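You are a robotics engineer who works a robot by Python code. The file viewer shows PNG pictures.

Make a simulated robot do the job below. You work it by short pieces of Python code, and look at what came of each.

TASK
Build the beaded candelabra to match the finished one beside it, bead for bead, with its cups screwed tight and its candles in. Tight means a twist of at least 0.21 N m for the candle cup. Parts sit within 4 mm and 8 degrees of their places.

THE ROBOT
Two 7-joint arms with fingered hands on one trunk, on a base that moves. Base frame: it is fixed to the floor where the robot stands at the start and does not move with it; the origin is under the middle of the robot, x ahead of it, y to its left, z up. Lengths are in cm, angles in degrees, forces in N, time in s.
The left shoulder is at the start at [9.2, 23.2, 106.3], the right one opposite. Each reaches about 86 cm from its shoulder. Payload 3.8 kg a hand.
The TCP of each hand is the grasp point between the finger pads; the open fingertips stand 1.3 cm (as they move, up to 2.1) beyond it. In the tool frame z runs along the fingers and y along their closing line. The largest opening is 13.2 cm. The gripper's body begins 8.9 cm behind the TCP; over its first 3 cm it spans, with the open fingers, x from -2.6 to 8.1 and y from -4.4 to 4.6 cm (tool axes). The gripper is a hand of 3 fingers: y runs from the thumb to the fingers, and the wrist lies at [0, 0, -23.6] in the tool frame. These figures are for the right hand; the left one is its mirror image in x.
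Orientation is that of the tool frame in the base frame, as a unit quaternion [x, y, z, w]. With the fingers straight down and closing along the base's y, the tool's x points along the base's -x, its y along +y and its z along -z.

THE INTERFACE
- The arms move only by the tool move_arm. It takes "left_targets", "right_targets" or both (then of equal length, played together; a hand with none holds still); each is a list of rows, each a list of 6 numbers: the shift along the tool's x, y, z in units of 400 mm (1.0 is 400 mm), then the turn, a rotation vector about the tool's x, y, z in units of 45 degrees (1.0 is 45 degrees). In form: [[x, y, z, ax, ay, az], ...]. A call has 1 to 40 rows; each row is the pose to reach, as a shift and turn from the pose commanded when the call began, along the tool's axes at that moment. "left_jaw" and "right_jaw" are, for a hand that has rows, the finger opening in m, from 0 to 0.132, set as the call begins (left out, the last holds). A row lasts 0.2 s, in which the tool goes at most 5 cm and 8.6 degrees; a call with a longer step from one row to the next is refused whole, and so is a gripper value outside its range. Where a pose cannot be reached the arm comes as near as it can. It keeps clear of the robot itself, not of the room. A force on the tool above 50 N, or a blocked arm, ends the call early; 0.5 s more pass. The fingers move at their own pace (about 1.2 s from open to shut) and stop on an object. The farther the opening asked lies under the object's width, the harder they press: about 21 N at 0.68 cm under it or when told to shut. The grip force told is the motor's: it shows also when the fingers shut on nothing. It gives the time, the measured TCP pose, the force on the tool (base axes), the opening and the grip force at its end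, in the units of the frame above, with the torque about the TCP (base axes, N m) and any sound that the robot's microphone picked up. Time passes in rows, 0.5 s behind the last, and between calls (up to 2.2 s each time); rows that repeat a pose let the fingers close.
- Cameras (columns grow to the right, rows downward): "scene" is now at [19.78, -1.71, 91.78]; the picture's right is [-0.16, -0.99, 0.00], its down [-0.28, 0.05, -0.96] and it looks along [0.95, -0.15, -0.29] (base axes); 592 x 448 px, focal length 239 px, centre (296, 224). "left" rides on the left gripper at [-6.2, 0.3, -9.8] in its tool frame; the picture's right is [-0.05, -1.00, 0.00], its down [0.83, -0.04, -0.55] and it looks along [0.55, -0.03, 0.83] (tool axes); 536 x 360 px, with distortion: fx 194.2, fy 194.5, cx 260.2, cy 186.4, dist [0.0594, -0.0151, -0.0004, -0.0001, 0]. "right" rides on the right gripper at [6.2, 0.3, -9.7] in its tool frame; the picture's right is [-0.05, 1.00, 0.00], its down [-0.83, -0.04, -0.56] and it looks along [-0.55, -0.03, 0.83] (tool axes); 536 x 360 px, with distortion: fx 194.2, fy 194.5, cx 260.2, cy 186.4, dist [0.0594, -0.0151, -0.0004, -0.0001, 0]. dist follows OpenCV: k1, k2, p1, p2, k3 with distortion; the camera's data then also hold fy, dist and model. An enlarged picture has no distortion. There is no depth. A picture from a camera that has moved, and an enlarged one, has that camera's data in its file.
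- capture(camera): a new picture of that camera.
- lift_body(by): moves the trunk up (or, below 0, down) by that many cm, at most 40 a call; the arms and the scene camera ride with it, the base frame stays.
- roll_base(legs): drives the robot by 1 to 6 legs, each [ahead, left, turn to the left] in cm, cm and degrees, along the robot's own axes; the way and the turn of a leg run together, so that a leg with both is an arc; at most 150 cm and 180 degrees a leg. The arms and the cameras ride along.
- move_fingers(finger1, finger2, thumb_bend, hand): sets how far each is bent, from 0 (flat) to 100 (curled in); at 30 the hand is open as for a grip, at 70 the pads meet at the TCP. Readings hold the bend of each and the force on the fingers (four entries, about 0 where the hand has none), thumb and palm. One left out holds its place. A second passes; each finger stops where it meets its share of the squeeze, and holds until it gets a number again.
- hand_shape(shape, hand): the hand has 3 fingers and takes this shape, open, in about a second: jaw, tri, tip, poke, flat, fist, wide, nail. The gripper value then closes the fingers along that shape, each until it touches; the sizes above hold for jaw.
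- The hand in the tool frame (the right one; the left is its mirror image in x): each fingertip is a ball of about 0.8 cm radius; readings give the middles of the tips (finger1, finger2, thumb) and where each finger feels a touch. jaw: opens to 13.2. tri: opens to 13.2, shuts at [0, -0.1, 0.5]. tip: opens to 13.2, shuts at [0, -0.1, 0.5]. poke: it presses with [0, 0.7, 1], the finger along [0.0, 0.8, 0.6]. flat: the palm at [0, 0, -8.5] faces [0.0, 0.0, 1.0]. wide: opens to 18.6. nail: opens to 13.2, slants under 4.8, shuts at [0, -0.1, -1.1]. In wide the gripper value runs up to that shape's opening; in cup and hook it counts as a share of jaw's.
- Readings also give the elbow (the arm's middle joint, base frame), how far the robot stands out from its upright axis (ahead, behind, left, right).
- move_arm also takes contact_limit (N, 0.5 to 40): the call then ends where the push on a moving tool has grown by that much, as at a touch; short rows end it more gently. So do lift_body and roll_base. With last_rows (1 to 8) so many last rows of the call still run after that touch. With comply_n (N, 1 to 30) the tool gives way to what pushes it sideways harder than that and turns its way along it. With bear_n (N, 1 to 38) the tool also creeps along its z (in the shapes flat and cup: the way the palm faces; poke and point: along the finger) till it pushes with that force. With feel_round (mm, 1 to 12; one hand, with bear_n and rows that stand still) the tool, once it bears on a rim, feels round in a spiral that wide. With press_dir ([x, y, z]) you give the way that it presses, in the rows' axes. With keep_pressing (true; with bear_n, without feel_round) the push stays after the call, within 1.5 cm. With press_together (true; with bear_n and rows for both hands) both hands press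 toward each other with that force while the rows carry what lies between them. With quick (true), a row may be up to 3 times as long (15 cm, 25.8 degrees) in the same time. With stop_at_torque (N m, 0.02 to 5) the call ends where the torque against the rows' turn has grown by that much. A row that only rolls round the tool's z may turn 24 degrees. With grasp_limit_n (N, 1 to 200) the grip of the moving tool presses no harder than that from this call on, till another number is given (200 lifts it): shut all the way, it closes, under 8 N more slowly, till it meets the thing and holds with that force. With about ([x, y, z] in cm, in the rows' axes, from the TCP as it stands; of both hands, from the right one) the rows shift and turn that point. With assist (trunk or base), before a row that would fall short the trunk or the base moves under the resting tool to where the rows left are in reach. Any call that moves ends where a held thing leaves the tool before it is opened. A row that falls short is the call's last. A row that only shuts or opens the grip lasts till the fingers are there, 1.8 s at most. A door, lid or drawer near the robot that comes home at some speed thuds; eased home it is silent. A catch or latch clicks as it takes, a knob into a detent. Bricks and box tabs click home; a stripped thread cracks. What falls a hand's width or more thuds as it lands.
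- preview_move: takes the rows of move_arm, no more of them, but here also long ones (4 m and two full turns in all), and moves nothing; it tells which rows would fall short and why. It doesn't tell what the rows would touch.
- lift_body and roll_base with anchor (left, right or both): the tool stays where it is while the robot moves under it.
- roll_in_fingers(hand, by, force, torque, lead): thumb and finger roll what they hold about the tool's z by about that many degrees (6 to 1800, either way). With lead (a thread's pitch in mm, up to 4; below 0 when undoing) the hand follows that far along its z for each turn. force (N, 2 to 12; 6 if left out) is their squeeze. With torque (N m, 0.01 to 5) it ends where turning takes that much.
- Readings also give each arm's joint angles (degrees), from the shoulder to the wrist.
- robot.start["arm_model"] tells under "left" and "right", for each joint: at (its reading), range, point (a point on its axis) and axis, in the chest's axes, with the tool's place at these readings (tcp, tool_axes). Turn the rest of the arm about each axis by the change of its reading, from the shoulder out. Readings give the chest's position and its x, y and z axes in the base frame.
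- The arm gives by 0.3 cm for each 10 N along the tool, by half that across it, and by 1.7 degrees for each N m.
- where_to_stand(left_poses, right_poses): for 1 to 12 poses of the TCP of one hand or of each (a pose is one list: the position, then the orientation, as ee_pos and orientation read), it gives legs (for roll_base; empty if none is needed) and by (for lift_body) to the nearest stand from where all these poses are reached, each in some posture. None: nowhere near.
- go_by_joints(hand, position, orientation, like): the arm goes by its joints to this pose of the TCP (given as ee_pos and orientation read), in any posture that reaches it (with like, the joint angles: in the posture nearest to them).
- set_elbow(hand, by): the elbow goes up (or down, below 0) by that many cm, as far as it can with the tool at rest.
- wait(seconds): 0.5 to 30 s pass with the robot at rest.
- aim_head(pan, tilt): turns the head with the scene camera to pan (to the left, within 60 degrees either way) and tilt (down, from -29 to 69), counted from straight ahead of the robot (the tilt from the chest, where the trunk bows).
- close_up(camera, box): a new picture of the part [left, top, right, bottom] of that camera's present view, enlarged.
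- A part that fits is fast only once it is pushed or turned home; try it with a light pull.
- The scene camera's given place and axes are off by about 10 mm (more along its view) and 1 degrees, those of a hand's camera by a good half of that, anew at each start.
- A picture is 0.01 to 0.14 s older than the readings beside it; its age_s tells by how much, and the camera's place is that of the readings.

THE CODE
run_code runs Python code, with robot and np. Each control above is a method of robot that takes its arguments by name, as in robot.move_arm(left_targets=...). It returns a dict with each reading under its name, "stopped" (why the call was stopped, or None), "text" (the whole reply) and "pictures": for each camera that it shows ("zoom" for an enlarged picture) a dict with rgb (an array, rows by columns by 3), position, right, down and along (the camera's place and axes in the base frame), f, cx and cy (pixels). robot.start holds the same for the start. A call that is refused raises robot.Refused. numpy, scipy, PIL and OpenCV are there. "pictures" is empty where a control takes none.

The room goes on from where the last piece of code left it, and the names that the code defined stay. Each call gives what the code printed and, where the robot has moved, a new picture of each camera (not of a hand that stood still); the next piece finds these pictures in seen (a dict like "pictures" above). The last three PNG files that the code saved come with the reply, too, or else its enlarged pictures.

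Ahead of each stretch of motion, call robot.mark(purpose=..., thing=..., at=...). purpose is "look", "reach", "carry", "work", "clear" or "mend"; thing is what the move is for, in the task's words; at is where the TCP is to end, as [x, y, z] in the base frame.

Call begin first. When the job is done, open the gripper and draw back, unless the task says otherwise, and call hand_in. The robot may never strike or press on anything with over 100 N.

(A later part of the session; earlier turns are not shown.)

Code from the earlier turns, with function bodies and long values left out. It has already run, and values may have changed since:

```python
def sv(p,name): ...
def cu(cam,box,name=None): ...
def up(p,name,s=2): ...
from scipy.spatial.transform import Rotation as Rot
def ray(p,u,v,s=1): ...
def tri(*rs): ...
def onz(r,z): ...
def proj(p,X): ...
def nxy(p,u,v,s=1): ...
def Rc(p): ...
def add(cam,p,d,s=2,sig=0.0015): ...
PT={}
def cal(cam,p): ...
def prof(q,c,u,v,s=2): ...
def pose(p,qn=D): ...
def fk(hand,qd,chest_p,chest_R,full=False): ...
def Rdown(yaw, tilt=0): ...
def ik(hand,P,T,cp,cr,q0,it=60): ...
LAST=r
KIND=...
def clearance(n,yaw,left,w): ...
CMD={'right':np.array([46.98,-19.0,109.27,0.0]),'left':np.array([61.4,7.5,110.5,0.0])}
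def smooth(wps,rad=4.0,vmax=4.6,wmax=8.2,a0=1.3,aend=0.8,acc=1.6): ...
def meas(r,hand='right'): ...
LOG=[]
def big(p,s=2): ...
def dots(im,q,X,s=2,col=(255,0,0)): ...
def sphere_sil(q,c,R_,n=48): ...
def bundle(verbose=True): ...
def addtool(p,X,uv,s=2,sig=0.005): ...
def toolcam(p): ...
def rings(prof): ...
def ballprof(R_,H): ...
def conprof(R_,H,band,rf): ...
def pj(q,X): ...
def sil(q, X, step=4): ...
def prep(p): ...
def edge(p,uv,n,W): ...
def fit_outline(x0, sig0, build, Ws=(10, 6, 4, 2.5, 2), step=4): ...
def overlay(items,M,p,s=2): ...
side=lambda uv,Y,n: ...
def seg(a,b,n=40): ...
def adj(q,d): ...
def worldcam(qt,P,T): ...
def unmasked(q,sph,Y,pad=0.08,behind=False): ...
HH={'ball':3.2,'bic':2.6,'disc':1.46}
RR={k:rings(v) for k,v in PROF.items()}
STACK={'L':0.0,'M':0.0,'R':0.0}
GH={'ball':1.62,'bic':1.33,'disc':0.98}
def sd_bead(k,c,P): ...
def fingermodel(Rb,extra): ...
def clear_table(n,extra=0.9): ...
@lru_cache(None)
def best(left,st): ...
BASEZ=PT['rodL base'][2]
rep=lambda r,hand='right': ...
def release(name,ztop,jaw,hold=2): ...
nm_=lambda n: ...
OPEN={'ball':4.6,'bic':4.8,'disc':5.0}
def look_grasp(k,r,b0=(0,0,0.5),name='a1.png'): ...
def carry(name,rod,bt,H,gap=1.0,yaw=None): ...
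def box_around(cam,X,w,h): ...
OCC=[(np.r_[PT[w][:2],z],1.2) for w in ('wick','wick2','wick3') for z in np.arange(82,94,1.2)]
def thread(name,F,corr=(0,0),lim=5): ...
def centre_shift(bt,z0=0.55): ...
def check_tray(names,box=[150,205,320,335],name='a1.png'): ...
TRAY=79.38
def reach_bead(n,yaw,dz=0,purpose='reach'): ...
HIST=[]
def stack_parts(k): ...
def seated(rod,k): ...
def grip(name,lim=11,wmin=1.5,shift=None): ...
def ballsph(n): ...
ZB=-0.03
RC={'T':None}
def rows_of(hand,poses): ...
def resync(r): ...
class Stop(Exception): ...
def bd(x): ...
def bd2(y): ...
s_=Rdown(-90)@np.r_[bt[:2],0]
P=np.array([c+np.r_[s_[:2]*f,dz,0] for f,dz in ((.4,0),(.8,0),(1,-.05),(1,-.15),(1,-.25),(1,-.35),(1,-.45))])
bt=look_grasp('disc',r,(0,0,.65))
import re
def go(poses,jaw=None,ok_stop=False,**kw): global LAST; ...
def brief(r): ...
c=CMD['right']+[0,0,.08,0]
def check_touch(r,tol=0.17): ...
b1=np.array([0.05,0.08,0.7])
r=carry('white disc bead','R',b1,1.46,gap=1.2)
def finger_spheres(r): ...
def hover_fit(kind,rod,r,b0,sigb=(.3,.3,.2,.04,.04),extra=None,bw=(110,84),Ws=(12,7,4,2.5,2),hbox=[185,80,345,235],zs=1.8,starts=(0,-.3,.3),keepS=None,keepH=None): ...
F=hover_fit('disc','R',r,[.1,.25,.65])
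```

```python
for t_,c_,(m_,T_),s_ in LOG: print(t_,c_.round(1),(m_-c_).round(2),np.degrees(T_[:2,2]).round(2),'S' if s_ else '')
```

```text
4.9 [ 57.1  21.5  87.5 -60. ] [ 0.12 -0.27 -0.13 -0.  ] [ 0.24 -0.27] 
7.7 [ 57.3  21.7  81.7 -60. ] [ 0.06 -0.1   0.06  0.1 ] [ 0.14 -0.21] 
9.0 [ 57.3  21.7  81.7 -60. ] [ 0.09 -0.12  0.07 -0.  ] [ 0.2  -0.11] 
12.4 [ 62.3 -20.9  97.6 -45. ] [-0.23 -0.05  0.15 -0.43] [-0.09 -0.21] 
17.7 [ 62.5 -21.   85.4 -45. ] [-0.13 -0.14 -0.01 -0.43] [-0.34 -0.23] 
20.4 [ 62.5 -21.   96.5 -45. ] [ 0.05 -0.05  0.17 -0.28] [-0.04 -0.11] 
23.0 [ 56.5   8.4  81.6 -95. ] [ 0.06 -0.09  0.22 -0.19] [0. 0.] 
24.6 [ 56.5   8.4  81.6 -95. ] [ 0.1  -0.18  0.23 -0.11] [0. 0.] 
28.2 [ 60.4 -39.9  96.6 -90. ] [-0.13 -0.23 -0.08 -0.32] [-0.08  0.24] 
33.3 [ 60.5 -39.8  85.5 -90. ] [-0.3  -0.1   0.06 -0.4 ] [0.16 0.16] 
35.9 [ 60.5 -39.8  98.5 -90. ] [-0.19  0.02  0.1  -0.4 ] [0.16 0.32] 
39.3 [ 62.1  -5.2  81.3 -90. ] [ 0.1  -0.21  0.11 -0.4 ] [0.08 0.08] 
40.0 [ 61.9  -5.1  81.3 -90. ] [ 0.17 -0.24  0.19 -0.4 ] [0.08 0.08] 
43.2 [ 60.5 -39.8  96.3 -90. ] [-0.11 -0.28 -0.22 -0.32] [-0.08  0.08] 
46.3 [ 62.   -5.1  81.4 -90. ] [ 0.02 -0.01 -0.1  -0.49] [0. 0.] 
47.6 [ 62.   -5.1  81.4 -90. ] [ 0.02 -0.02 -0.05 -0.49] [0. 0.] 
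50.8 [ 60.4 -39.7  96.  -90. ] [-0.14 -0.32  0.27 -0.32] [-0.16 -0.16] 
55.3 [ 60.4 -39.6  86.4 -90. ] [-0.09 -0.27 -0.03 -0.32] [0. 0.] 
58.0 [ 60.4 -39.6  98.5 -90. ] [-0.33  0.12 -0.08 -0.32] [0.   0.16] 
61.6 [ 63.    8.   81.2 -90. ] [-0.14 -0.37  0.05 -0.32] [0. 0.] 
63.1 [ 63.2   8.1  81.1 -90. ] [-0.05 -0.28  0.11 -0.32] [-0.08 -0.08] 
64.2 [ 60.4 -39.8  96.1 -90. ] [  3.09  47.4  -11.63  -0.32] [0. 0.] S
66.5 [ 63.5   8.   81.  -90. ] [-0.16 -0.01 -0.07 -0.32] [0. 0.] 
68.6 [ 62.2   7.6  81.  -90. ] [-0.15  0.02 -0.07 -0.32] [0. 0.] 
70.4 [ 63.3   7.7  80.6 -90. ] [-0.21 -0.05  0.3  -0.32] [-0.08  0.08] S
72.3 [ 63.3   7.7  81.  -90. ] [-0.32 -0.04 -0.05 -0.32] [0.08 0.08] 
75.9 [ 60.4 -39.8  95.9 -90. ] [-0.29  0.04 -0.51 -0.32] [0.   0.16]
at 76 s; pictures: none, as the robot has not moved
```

```python
CMD['right'][:3]-=[0.06,-0.27,0.48]; OFFS={'L':np.array([.2,.0]),'M':np.array([.25,0.]),'R':np.array([.28,0.])}; PICK=np.array([0.05,0.05])
def thread(name,F,corr=(0,0),lim=5,over=0.05):
    k,rod=F['kind'],F['rod']; c0=CMD['right'].copy(); dz=c0[2]-F['P'][2]; d=(F['d'][:2]+F['dc'][:2])/2+np.array(corr)
    zt=c0[2]+F['d'][2]
    seat=c0[2]+(BASEZ+STACK[rod]+HH[k]/2-F['B'][2])+over+0.1
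    ze=max(seat,PT['rod%s top'%rod][2]-7.95+dz)
    zs=[max(c0[2]-0.3,min(c0[2],zt+0.5)),zt+0.1,zt-0.35]+list(np.linspace(zt-0.35,ze+0.3,max(2,int(np.ceil((zt-ze)/1.5))+1))[1:])+[ze]
    zs=[z for z in zs[:-1] if z>ze+0.05]+[ze]
    P=np.array([[c0[0]+d[0],c0[1]+d[1],z,c0[3]] for z in zs])
    robot.mark(purpose='carry',thing=name,at=list(P[-1,:3]))
    r=go(P,contact_limit=lim,ok_stop=True); left_=CMD['right'][2]-seat+over+0.1; print('   left to slide',round(left_,2))
    if r['stopped'] is not None and left_>0.4: raise Stop('early')
    return r
r=thread('white disc bead',F)
s_=cu('scene',[365,80,590,250],'a2.png')
r=release('white disc bead',98.5,4.6); seated('R','disc')
r=reach_bead('pball2',-105,dz=0.05)
bt=look_grasp('ball',r)
```

```text
t 79.2 pos [ 60.25 -40.24  89.28 -90.32] err [-0.07 -0.22  0.42 -0.32] F [-0.7, -0.6, -0.2] Tq [0.0, -0.01, 0.01] w 3.42 gf 10.6 ff [2.6, 6.8, 0.0, 0.0, 9.3, 0.0] 
   left to slide 0.15
t 81.7 pos [ 60.15 -40.28  98.95 -90.32] err [-0.17 -0.26  0.45 -0.32] F [0.5, 0.0, 0.2] Tq [-0.01, -0.02, 0.03] w 4.54 gf 0.1 ff [0.0, 0.0, 0.0, 0.0, 0.0, 0.0] 
t 85.5 pos [  61.52   12.55   82.05 -105.27] err [-0.26 -0.19  0.53 -0.27] F [0.1, -0.4, -0.4] Tq [0.01, -0.01, 0.0] w 4.54 gf 0.0 ff [0.0, 0.0, 0.1, 0.1, 0.1, 0.1] 
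in tool [0.19 0.13 1.09] 126 0.24
at 85 s; pictures: scene, right, a2.png, a1.png
```

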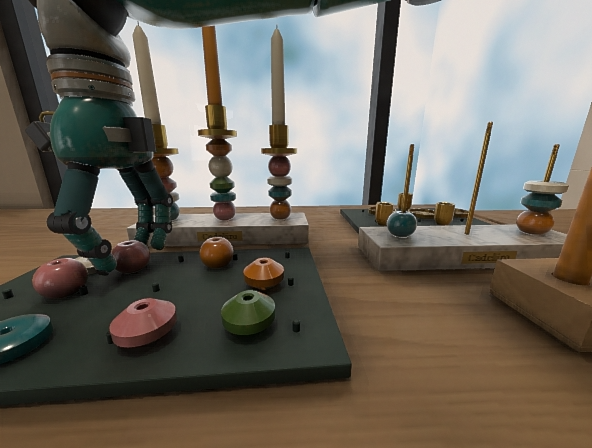

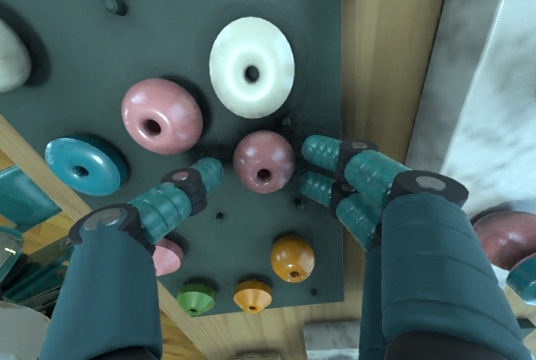

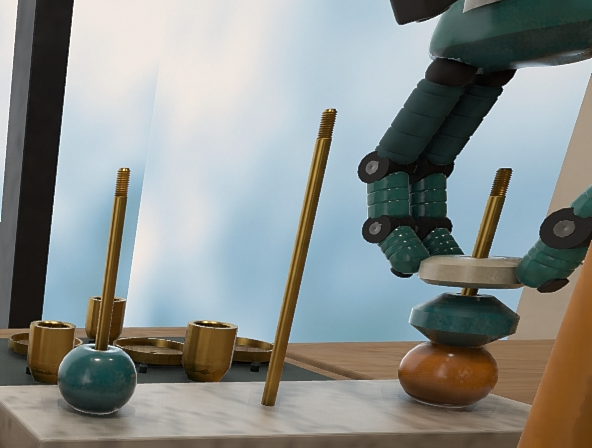

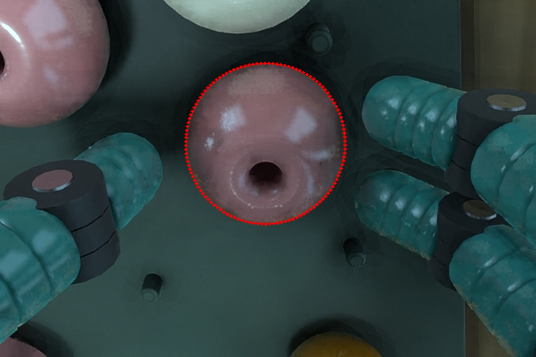

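```python
CMD['right'][2]+=0.47
def thread(name,F,corr=(0,0),lim=5,over=0.12):
    k,rod=F['kind'],F['rod']; c0=CMD['right'].copy(); d=(F['d'][:2]+F['dc'][:2])/2+np.array(corr); bz=F['x'][14]; tip=PT['rod%s top'%rod][2]
    zt=tip+HH[k]/2+bz+ZB
    seat=BASEZ+STACK[rod]+HH[k]/2+bz+ZB
    ze=max(seat+over,tip-7.9+ZB)
    zs=[min(c0[2],zt+0.6),zt+0.15,zt-0.35]+list(np.linspace(zt-0.35,ze+0.3,max(2,int(np.ceil((zt-ze)/1.5))+1))[1:])+[ze]
    zs=[z for z in zs[:-1] if z>ze+0.05]+[ze]
    P=np.array([[c0[0]+d[0],c0[1]+d[1],z,c0[3]] for z in zs])
    robot.mark(purpose='carry',thing=name,at=list(P[-1,:3]))
    r=go(P,contact_limit=lim,ok_stop=True); left_=r['right_ee_pos'][2]-seat; print('   left to slide',round(left_,2))
    if r['stopped'] is not None and r['right_ee_pos'][2]-ze>0.45: raise Stop('early')
    return r
def grip(name,lim=11,shift=None):
    c=CMD['right'].copy()
    if shift is None: r=go([c],jaw=0,grasp_limit_n=lim)
    else:
        c[:3]+=Rdown(c[3])@np.array(shift); r=go([c]*6,jaw=0,grasp_limit_n=lim)
    print('   tips',r['right_fingertips'],'touch',r.get('right_touch')); check_touch(r)
    return r
sh=np.array([0.15,0.1,0.5])
r=grip('pink ball bead',shift=sh)
b1=bt-sh+[0,0.08,0]
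r=carry('pink ball bead','M',b1,3.2,gap=1.2)
F=hover_fit('ball','M',r,b1)
```

```text
t 86.9 pos [  61.87   12.53   81.51 -105.27] err [-0.05 -0.33  0.02 -0.27] F [0.3, 0.6, -0.5] Tq [-0.01, 0.0, 0.02] w 3.03 gf 7.5 ff [4.5, 3.1, 0.0, 0.1, 7.3, 0.0] 
   tips [[1.19, 2.38, 0.51], [-1.23, 2.26, 0.5], [0.02, -2.28, 0.45]] touch [[1.05, 1.84, 0.49], [-0.88, 1.66, 0.53], [0.19, -1.71, 0.52]]
t 90.4 pos [ 61.08 -30.8   99.22 -90.  ] err [-0.42 -0.28 -0.06  0.  ] F [-0.5, 0.2, -0.3] Tq [0.03, -0.01, -0.01] w 2.93 gf 11.4 ff [5.8, 4.6, 0.0, 0.0, 9.9, 0.1] 
cmd-true [ 0.47 -0.07  0.12] true-read [-0.05  0.35 -0.06] rot [-0.05  0.02  0.02] rod [-0.01 -0.01] | in tool [0.06 0.19 0.52] tilt [-7.   1.5] n [93, 121] med [0.4, 0.7, 0.7, 0.3, 0.5, 0.1, 0.4, 0.8, 0.5, 0.1, 0.2, 0.1]
bottom->tip [-0.06 -0.07 -1.13] centre->tip [ 0.13 -0.11 -2.72]
at 90 s; pictures: scene, right, a2.png
```

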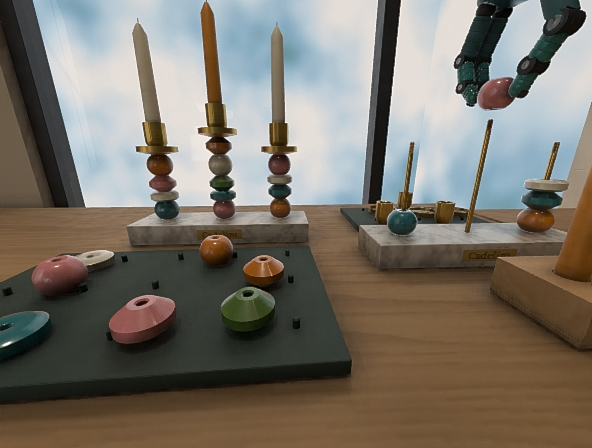

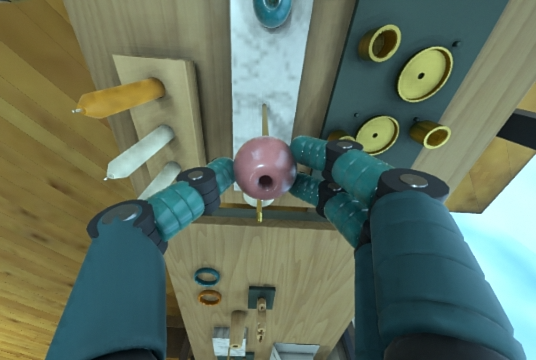

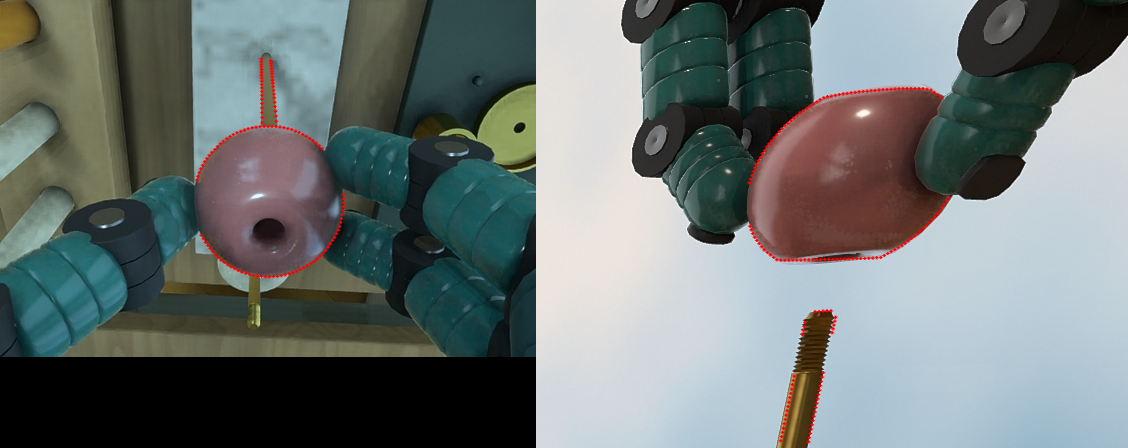

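```python
HIST.pop()
def circ(r_,z_,n=48): t=np.linspace(0,2*np.pi,n+1); return np.c_[r_*np.cos(t),r_*np.sin(t),np.full(n+1,z_)]
HOLE={'ball':(0.37,1.42),'bic':(0.37,1.17),'disc':(0.37,0.6)}
def hole_extra(kind):
    def ex(B,Rb,hc,qc,sc,qz,sph,hw,qh,sw,qs,own):
        X=circ(*HOLE[kind])@Rb.T+B; c=pj(qc,X).mean(0)
        return [(hc,qc,X,lambda uv,Y,n:uv[:,1]<c[1]+3,'line')]
    return ex
F=hover_fit('ball','M',r,b1,extra=hole_extra('ball'))
hw,hc,sw,sc=F['pics']
qc=worldcam(toolcam(hc),F['P'],F['T']); qz=adj(cal('scene',sc),F['x'][6:12])
a_=big(hc,3); dots(a_,qc,circ(*HOLE['ball'],20)@F['Rb'].T+F['B'],3)
b_=big(sc,3); dots(b_,qz,circ(.95,-1.6,30)@F['Rb'].T+F['B'],3); dots(b_,qz,circ(.95,1.6,30)@F['Rb'].T+F['B'],3)
sv(np.hstack([a_[300:950,500:1100],b_[220:870,580:1300]]),'a1.png')
```

```text
cmd-true [ 0.47 -0.06  0.13] true-read [-0.05  0.34 -0.07] rot [-0.06  0.03  0.02] rod [-0.01 -0.01] | in tool [0.06 0.19 0.51] tilt [-0.6  0.6] n [92, 123] med [0.3, 0.7, 0.7, 0.3, 0.5, 0.1, 0.4, 0.8, 0.5, 0.1, 0.1, 0.1, 0.2]
bottom->tip [ 0.11 -0.09 -1.12] centre->tip [ 0.13 -0.1  -2.72]
at 90 s; pictures: a2.png, a1.png
```

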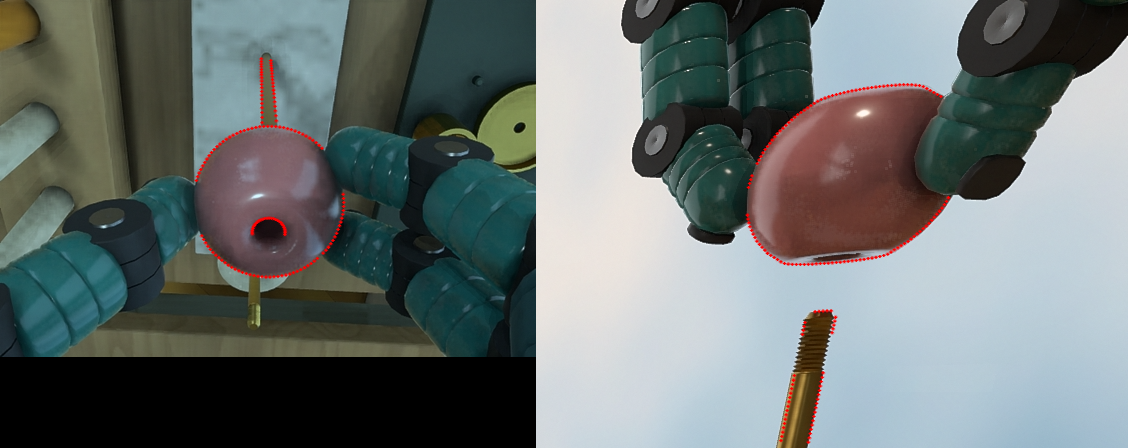

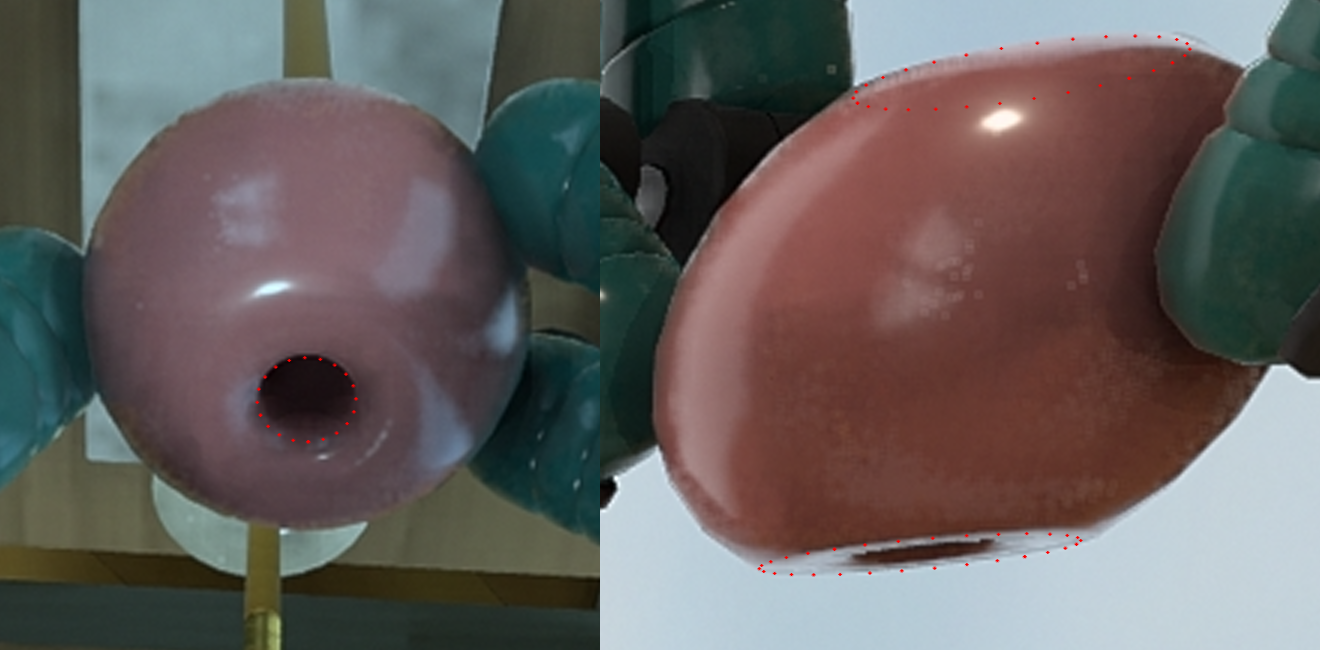

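```python
def thread(name,F,corr=(0,0),lim=5,over=0.12):
    k,rod=F['kind'],F['rod']; c0=CMD['right'].copy(); d=(F['d'][:2]+F['dc'][:2])/2+np.array(corr); bz=F['x'][14]; tip=PT['rod%s top'%rod][2]
    zt=tip+HH[k]/2+bz+ZB
    seat=BASEZ+STACK[rod]+HH[k]/2+bz+ZB
    ze=max(seat+over,tip-8.15+ZB)
    zs=[min(c0[2],zt+0.6),zt+0.15,zt-0.35]+list(np.linspace(zt-0.35,ze+0.3,max(2,int(np.ceil((zt-ze)/1.5))+1))[1:])+[ze]
    zs=[z for z in zs[:-1] if z>ze+0.05]+[ze]
    P=np.array([[c0[0]+d[0],c0[1]+d[1],z,c0[3]] for z in zs])
    robot.mark(purpose='carry',thing=name,at=list(P[-1,:3]))
    r=go(P,contact_limit=lim,ok_stop=True); left_=r['right_ee_pos'][2]-seat; print('   left to slide',round(left_,2))
    if r['stopped'] is not None and r['right_ee_pos'][2]-ze>0.45: raise Stop('early')
    OFFS[rod]=0.5*OFFS[rod]+0.5*(c0[:2]-F['P'][:2])
    return r
r=thread('pink ball bead',F)
for i,n in enumerate(('oball1','tbic','wdisc2')): PT['peg%d'%(9+i)]=np.r_[PT[n][:2],80.2]
REST=['pball1','tdisc','gbic','wball','obic','wdisc1','pbic','oball2']
CT={n:clear_table(n) for n in REST}; best.cache_clear()
v,PLAN=best(tuple(REST),(0,1,3)); print(v,PLAN)
```

```text
t 95.4 pos [ 61.32 -30.68  87.66 -90.  ] err [-0.3  -0.06 -0.08  0.  ] F [-1.2, 0.4, 0.5] Tq [-0.01, 0.04, -0.04] w 2.89 gf 11.0 ff [5.9, 4.4, 0.0, 0.1, 11.4, 0.0] 
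   left to slide 4.19
0.5534358412272415 (('pball1', 'R', 30, 0.71), ('tdisc', 'M', -90, 1.14), ('gbic', 'M', -50, 0.86), ('wball', 'M', -90, 1.82), ('obic', 'M', -90, 1.48), ('wdisc1', 'L', -90, 1.23), ('pbic', 'L', -90, 1.43), ('oball2', 'L', -85, 0.68))
at 95 s; pictures: scene, right
```

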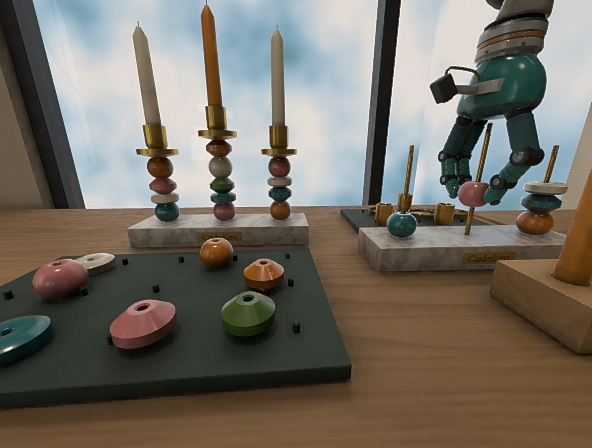

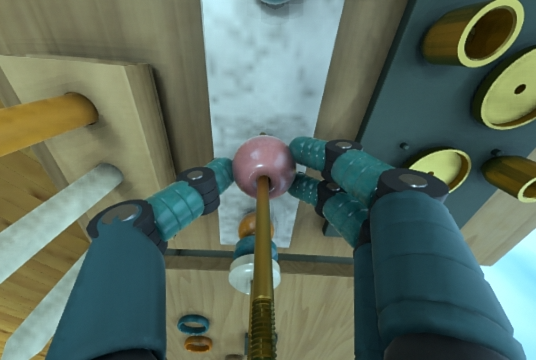

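```python
r=release('pink ball bead',98.7,4.6); seated('M','ball')
PICK=np.array([0.1,0.05])
r=reach_bead('pball1',30,dz=0.05)
bt=look_grasp('ball',r)
```

```text
t 98.1 pos [ 61.4  -30.62  98.57 -90.  ] err [-0.22 -0.   -0.13  0.  ] F [0.3, 0.0, 0.0] Tq [-0.02, 0.02, 0.05] w 4.7 gf 0.1 ff [0.0, 0.0, 0.0, 0.1, 0.1, 0.1] 
t 102.5 pos [57.03 16.91 81.36 29.91] err [-0.44  0.03 -0.16 -0.09] F [-0.9, 0.1, -0.5] Tq [-0.01, 0.0, 0.0] w 4.71 gf 0.0 ff [0.0, 0.0, 0.0, 0.0, 0.0, 0.1] 
in tool [-0.23 -0.45  0.38] 125 0.27
at 102 s; pictures: scene, right, a1.png
```

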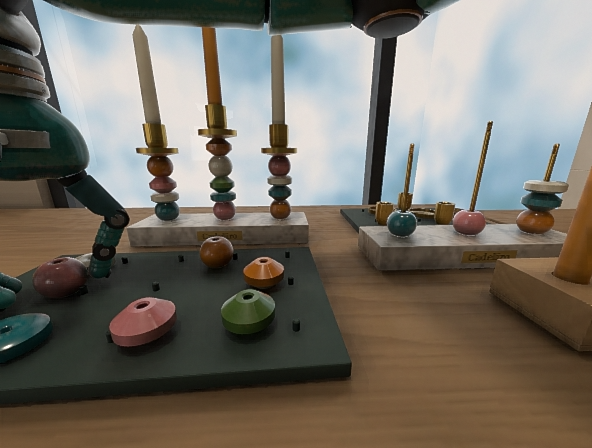

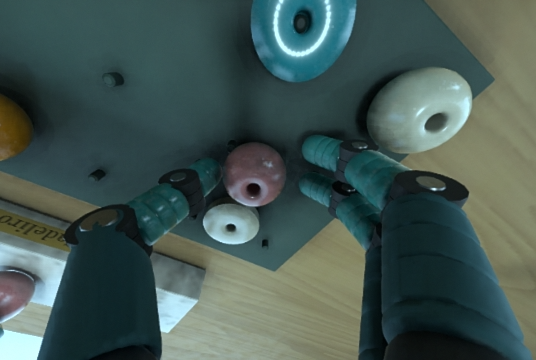

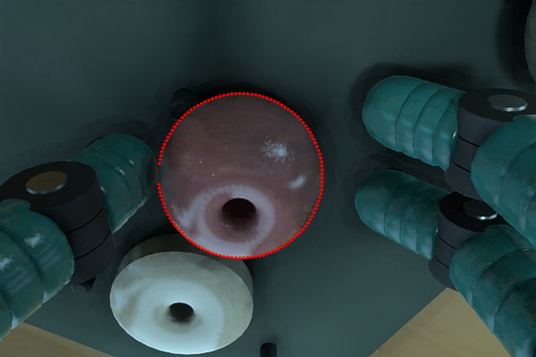

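```python
PICK=np.array([0.28,0.0])
def reach_bead(n,yaw,dz=0,purpose='reach'):
    k=KIND[n]; c=CMD['right'].copy(); g=np.r_[PT[n][:2]+PICK,TRAY+GH[k]+0.55+dz,yaw]
    a=g.copy(); a[2]=89.5
    mid=np.r_[min(60.5,(c[0]+g[0])/2+2),-15,max(99.5,c[2]),c[3]+(yaw-c[3])*abs(c[1]+15)/abs(c[1]-g[1])]
    wp=[c,mid,a,g]; rad=[8,4]
    if c[1]>-25: mid[1]=c[1]+4; mid[2]=c[2]+0.5; mid[3]=c[3]; mid[0]=c[0]-0.5; rad=[3,4]; wp=[c,mid,a,g]
    P=smooth(wp,rad=rad,aend=0.4,acc=1.2)
    robot.mark(purpose=purpose,thing=nm_(n),at=list(g[:3]))
    return go(P,jaw=OPEN[k])
OPEN={'ball':4.8,'bic':5.0,'disc':5.2}
sh=np.array([-0.22,-0.42,-0.1])
r=grip('pink ball bead',shift=sh)
b1=bt-sh+[0,0.1,0]
r=carry('pink ball bead','R',b1,3.2,gap=1.2)
F=hover_fit('ball','R',r,b1,extra=hole_extra('ball'))
```

```text
t 104.1 pos [57.5  16.58 81.54 29.91] err [-0.38 -0.05 -0.08 -0.09] F [0.1, 0.8, 0.3] Tq [0.0, -0.05, 0.01] w 3.17 gf 7.4 ff [3.3, 3.1, 0.0, 0.1, 6.1, 0.1] 
   tips [[1.19, 2.21, 0.53], [-1.2, 2.24, 0.53], [0.07, -2.51, 0.37]] touch [[0.88, 1.59, 0.67], [-0.9, 1.72, 0.63], [-0.13, -1.82, 0.39]]
t 108.5 pos [ 60.28 -40.41  96.58 -89.92] err [-0.2  -0.52  0.04  0.08] F [0.1, -0.1, 0.3] Tq [0.02, -0.01, -0.02] w 2.9 gf 11.5 ff [4.7, 4.8, 0.0, 0.0, 9.1, 0.1] 
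cmd-true [0.4  0.1  0.11] true-read [-0.2   0.43 -0.15] rot [-0.05  0.11 -0.02] rod [-0.    0.02] | in tool [-0.03  0.03  0.65] tilt [-0.5 -0.4] n [80, 127] med [0.4, 0.3, 0.5, 0.2, 0.5, 0.2, 0.2, 0.2, 0.4, 0.2, 0.1, 0.1, 0.2, 0.4]
bottom->tip [ 0.15  0.13 -0.89] centre->tip [ 0.16  0.14 -2.49]
at 109 s; pictures: scene, right, a2.png
```

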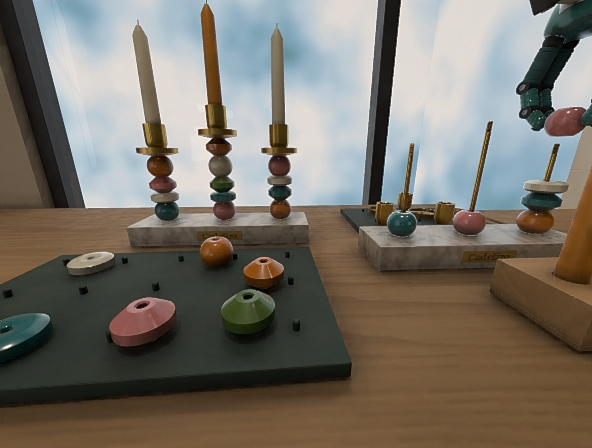

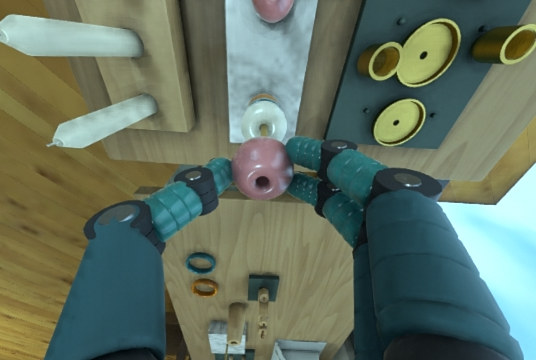

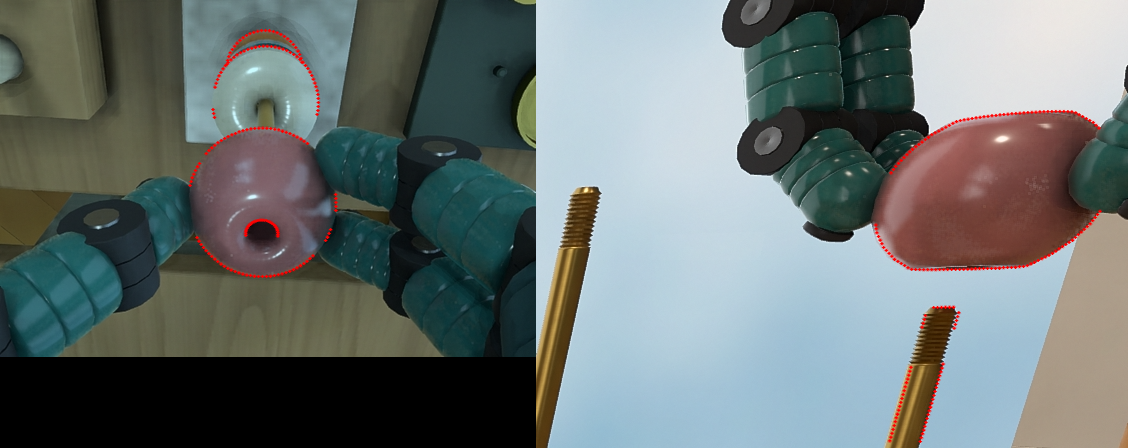

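```python
r=thread('pink ball bead',F)
r=release('pink ball bead',98.5,5.2); seated('R','ball')
r=reach_bead('tdisc',-90,dz=0.2)
bt=look_grasp('disc',r,(0,0,.9))
```

```text
t 111.2 pos [ 60.48 -40.16  90.92 -89.92] err [-0.16 -0.4  -0.06  0.08] F [-0.1, 0.0, -0.2] Tq [0.01, 0.01, 0.02] w 2.84 gf 11.1 ff [5.0, 5.0, 0.1, 0.1, 9.5, 0.1] 
   left to slide 0.06
t 113.7 pos [ 60.36 -39.78  98.42 -89.92] err [-0.28 -0.02 -0.08  0.08] F [0.1, 0.2, 1.0] Tq [0.0, -0.01, 0.01] w 5.07 gf 0.0 ff [0.1, 0.0, 0.0, 0.1, 0.1, 0.1] 
t 118.0 pos [ 50.72  15.41  81.2  -89.92] err [ 0.02 -0.15  0.09  0.08] F [-0.8, 0.1, -0.7] Tq [-0.05, 0.01, 0.02] w 5.07 gf 0.1 ff [0.1, 0.1, 0.1, 0.0, 0.0, 0.0] 
in tool [-0.06 -0.19  0.88] 138 0.21
at 118 s; pictures: scene, right, a1.png
```

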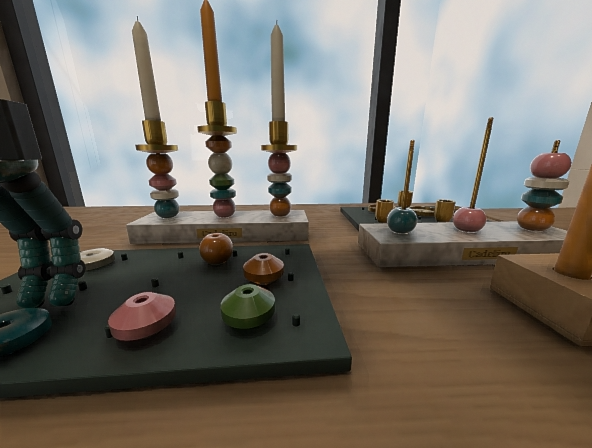

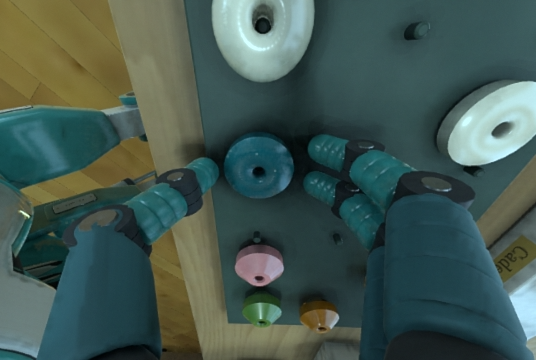

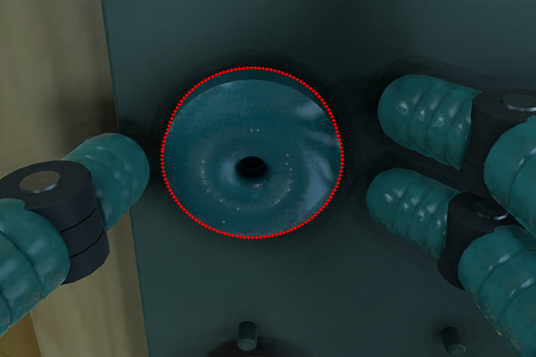

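```python
sh=np.array([-0.03,-0.2,0.23])
r=grip('teal disc bead',shift=sh)
b1=bt-sh+[0,0.15,0]
r=carry('teal disc bead','M',b1,1.46,gap=1.3)
F=hover_fit('disc','M',r,b1,extra=hole_extra('disc'))
```

```text
t 119.4 pos [ 50.31  15.26  80.96 -89.92] err [-0.19 -0.27  0.08  0.08] F [-0.1, -0.1, -0.2] Tq [-0.01, -0.04, 0.01] w 3.32 gf 11.4 ff [5.3, 6.2, 0.0, 0.0, 11.1, 0.0] 
   tips [[1.19, 2.42, 0.52], [-1.12, 2.52, 0.57], [0.03, -2.54, 0.4]] touch [[0.79, 2.01, 0.5], [-0.73, 2.09, 0.67], [-0.02, -1.91, 0.45]]
t 123.1 pos [ 61.18 -30.97  98.45 -89.92] err [-0.37 -0.48 -0.13  0.08] F [0.2, -0.5, 0.4] Tq [-0.01, -0.05, 0.02] w 3.29 gf 10.6 ff [5.2, 5.2, 0.0, 0.1, 10.0, 0.0] 
cmd-true [0.35 0.33 0.24] true-read [ 0.02  0.15 -0.12] rot [-0.18  0.24 -0.05] rod [ 0.02 -0.05] | in tool [0.05 0.12 0.69] tilt [-1.2  0.5] n [88, 108] med [0.2, 0.4, 0.5, 0.2, 0.6, 0.2, 0.2, 0.4, 0.6, 0.1, 0.2, 0.1, 0.4]
bottom->tip [ 0.04  0.25 -0.99] centre->tip [ 0.05  0.24 -1.72]
at 123 s; pictures: scene, right, a2.png
```

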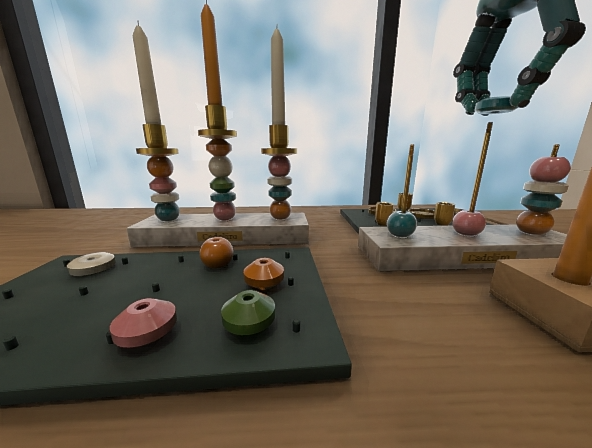

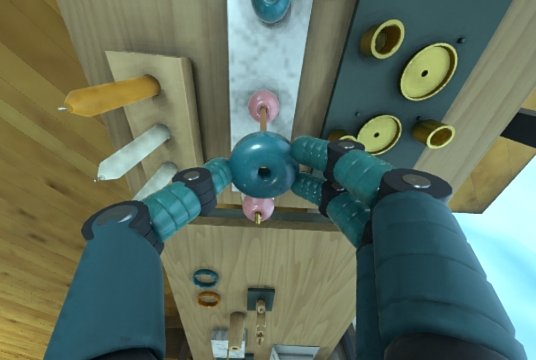

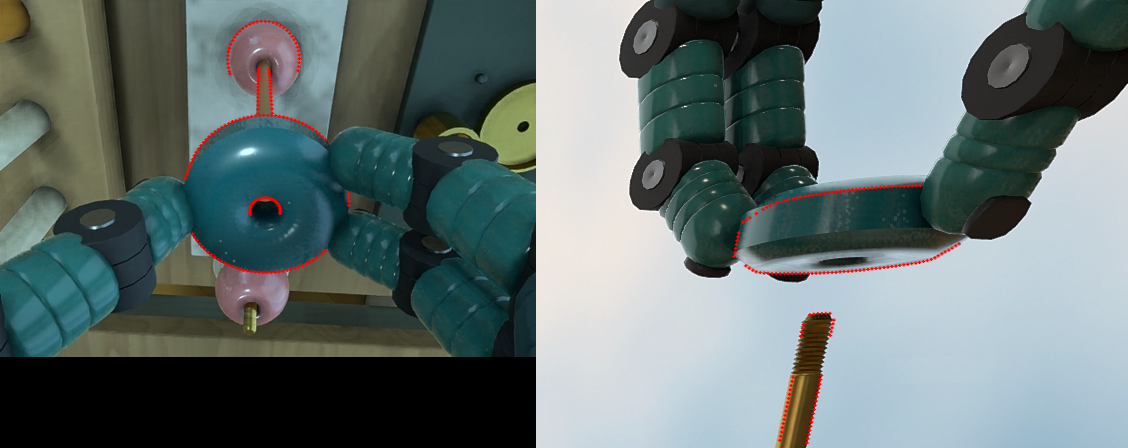

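```python
HIST.pop()
def hole_extra(kind):
    def ex(B,Rb,hc,qc,sc,qz,sph,hw,qh,sw,qs,own):
        X=circ(*HOLE[kind])@Rb.T+B; c=pj(qc,X).mean(0); out=[(hc,qc,X,lambda uv,Y,n:uv[:,1]<c[1]+3,'line')]
        if kind in('disc','bic'):
            bz=0.35
            for z_ in (-bz,bz):
                out.append((sc,qz,circ(2.057 if kind=='disc' else 1.955,z_,90)@Rb.T+B,lambda uv,Y,n:(np.linalg.norm(Y-qz['position'],axis=1)<np.linalg.norm(B-qz['position'])-0.5)&unmasked(qz,sph,Y,.05),'line'))
        return out
    return ex
F=hover_fit('disc','M',r,b1,extra=hole_extra('disc'),starts=(0,.12,-.15,.25),Ws=(7,4,2.5,2))
hw,hc,sw,sc=F['pics']; qz=adj(cal('scene',sc),F['x'][6:12])
b_=big(sc,3); dots(b_,qz,circ(.45,-.73,20)@F['Rb'].T+F['B'],3); dots(b_,qz,circ(2.057,-.35,40)@F['Rb'].T+F['B'],3)
sv(b_[450:1050,500:1400],'a1.png')
```

```text
cmd-true [0.35 0.33 0.25] true-read [ 0.02  0.14 -0.12] rot [-0.13  0.24 -0.05] rod [ 0.02 -0.04] | in tool [0.06 0.12 0.66] tilt [-0.1 -0.7] n [86, 110] med [0.2, 0.3, 0.4, 0.1, 0.6, 0.1, 0.3, 0.4, 0.5, 0.1, 0.2, 0.3, 0.3, 2.0, 0.5]
bottom->tip [ 0.05  0.23 -1.02] centre->tip [ 0.05  0.24 -1.75]
at 123 s; pictures: a2.png, a1.png
```

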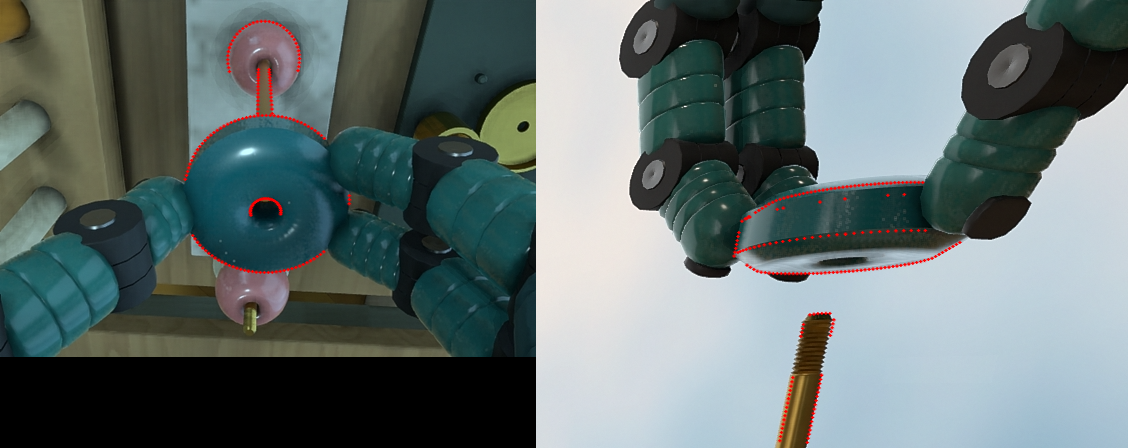

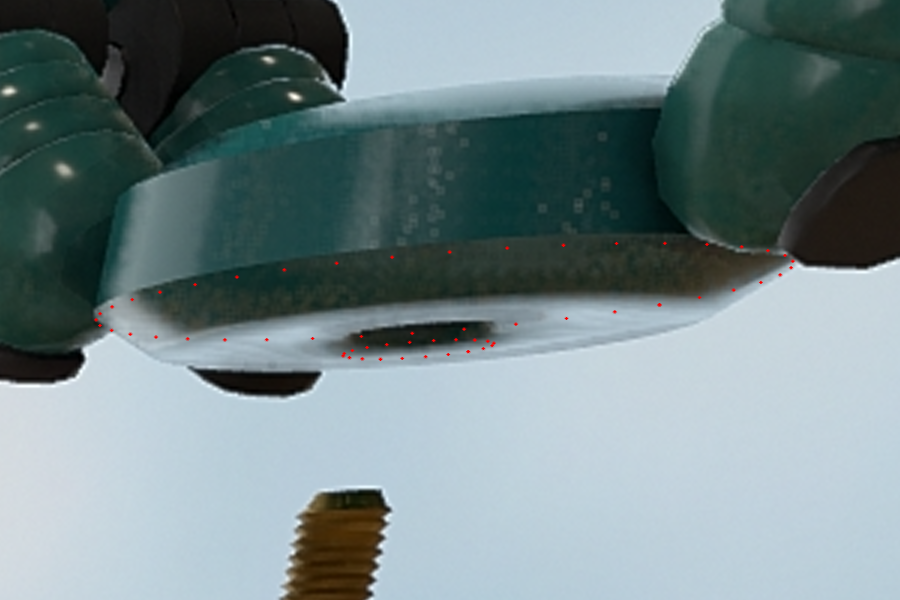

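```python
r=thread('teal disc bead',F,(0.01,-0.04))
r=release('teal disc bead',98.7,5.0); seated('M','disc')
PICK=np.array([0.2,0.0])
r=reach_bead('gbic',-50,dz=0.05)
bt=look_grasp('bic',r)
```

```text
t 124.5 pos [ 61.33 -30.72  97.14 -89.92] err [-0.28 -0.42 -0.06  0.08] F [-1.8, -1.1, -0.1] Tq [0.0, 0.03, 0.01] w 3.29 gf 10.8 ff [4.8, 5.7, 0.0, 0.0, 11.1, 0.1] ["stopped in row 4 (right hand): the force on the tool changed by as much as was asked; the commanded pose now lies on the row's line, as far along as the tool got"]
   left to slide 11.2
Traceback (most recent call last):
  File "code59", line 2, in <module>
    r=thread('teal disc bead',F,(0.01,-0.04))
  File "code53", line 12, in thread
    if r['stopped'] is not None and r['right_ee_pos'][2]-ze>0.45: raise Stop('early')
                                                                  ^^^^^^^^^^^^^^^^^^^
Stop: early
at 125 s; pictures: scene, right
```

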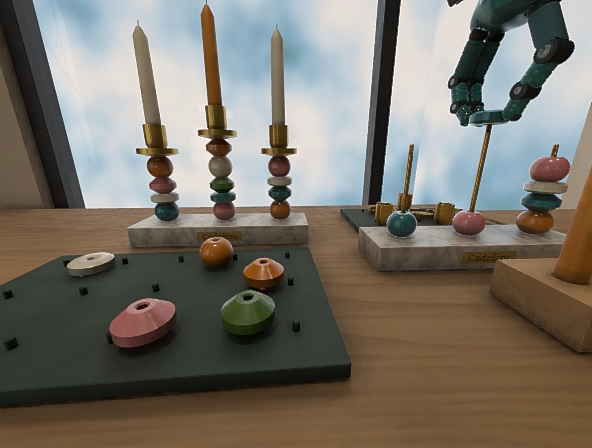

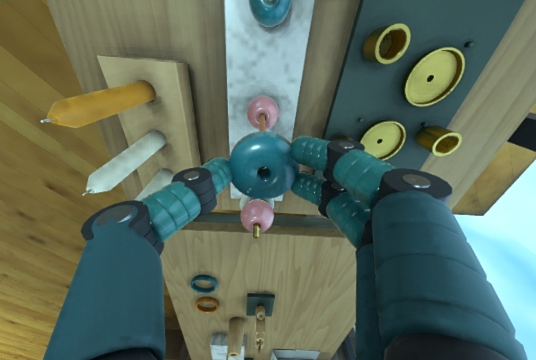

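```python
F=hover_fit('disc','M',LAST,F['x'][12:15],extra=hole_extra('disc'),starts=(0,.12,-.15),Ws=(7,4,2.5,2))
hw,hc,sw,sc=F['pics']; qz=adj(cal('scene',sc),F['x'][6:12])
b_=big(sc,3); dots(b_,qz,circ(.45,-.73,20)@F['Rb'].T+F['B'],3); dots(b_,qz,circ(2.057,-.35,40)@F['Rb'].T+F['B'],3)
sv(b_[650:1250,450:1350],'a1.png')
```

```text
cmd-true [0.33 0.17 0.13] true-read [-0.05  0.26 -0.07] rot [ 0.02  0.04 -0.03] rod [ 0.02 -0.05] | in tool [0.05 0.1  0.64] tilt [-1.6  1.3] n [89, 106] med [0.2, 0.5, 1.0, 1.2, 0.3, 0.1, 0.9, 0.6, 0.4, 0.1, 0.1, 0.3, 0.6, 2.1, 1.4]
bottom->tip [-0.02 -0.1   0.22] centre->tip [-0.   -0.12 -0.51]
at 125 s; pictures: a2.png, a1.png
```

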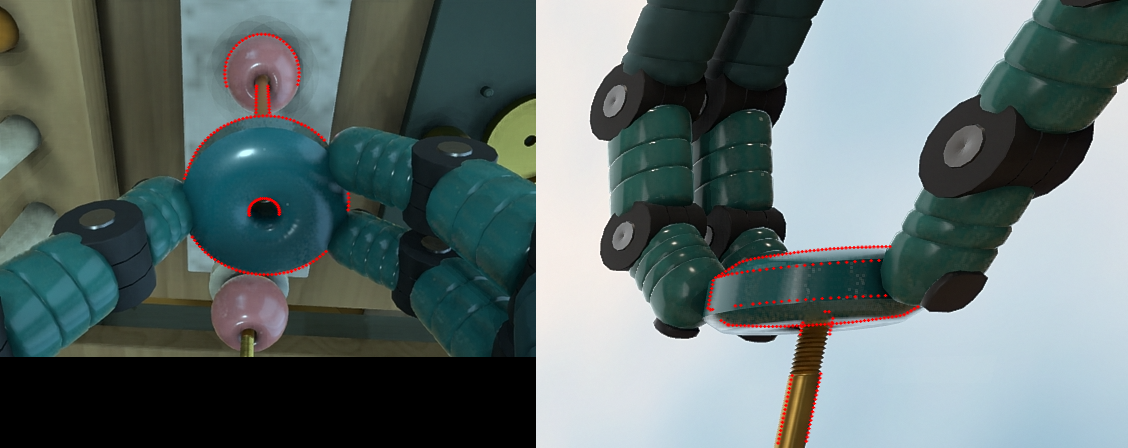

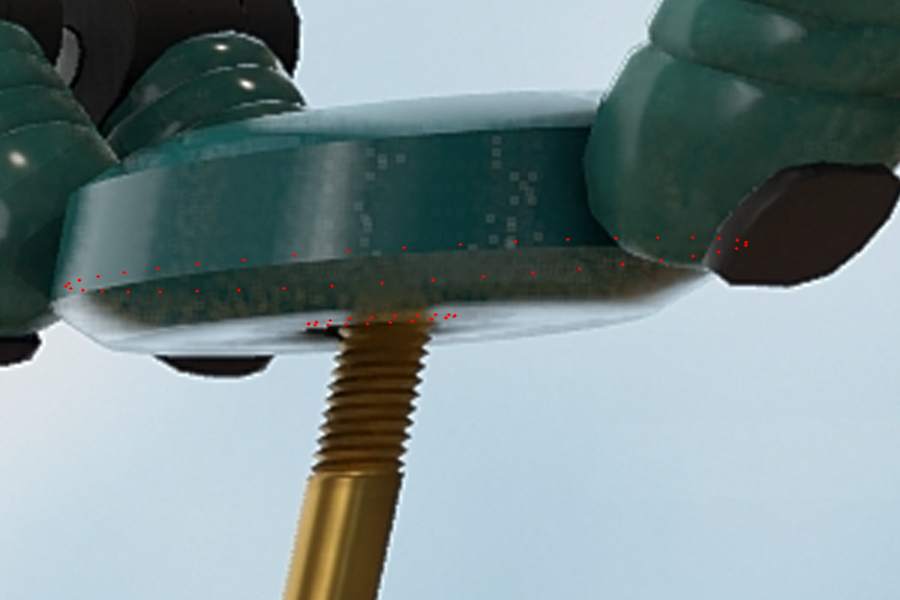

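```python
c=CMD['right']+[-.06,-.14,0,0]; ze=PT['rodM top'][2]-8.15
zs=[c[2],c[2]-.3,c[2]-.8]+list(np.linspace(c[2]-.8,ze,7)[1:])
robot.mark(purpose='carry',thing='teal disc bead',at=[c[0],c[1],ze])
r=go(np.array([[c[0],c[1],z,c[3]] for z in zs]),contact_limit=5)
OFFS['M']=np.array([.35,.12])
r=release('teal disc bead',98.7,5.0); seated('M','disc')
PICK=np.array([0.2,0.0])
r=reach_bead('gbic',-50,dz=0.05)
bt=look_grasp('bic',r)
```

```text
t 129.1 pos [ 61.34 -30.71  87.82 -89.92] err [-0.21 -0.27  0.05  0.08] F [0.1, -0.7, -0.7] Tq [-0.02, -0.03, -0.01] w 3.26 gf 11.0 ff [5.7, 6.3, 0.1, 0.1, 10.8, 0.1] 
t 131.8 pos [ 61.29 -30.71  98.52 -89.92] err [-0.26 -0.27 -0.18  0.08] F [0.7, 0.5, 0.3] Tq [0.0, 0.01, 0.01] w 4.95 gf 0.0 ff [0.0, 0.0, 0.0, 0.0, 0.0, 0.1] 
t 134.9 pos [ 49.98  -0.97  81.31 -50.31] err [-0.13 -0.26  0.   -0.31] F [-0.2, 0.1, -0.3] Tq [0.01, 0.05, -0.03] w 4.94 gf 0.1 ff [0.0, 0.0, 0.0, 0.0, 0.0, 0.0] 
in tool [0.18 0.07 0.56] 137 0.24
at 135 s; pictures: scene, right, a1.png
```

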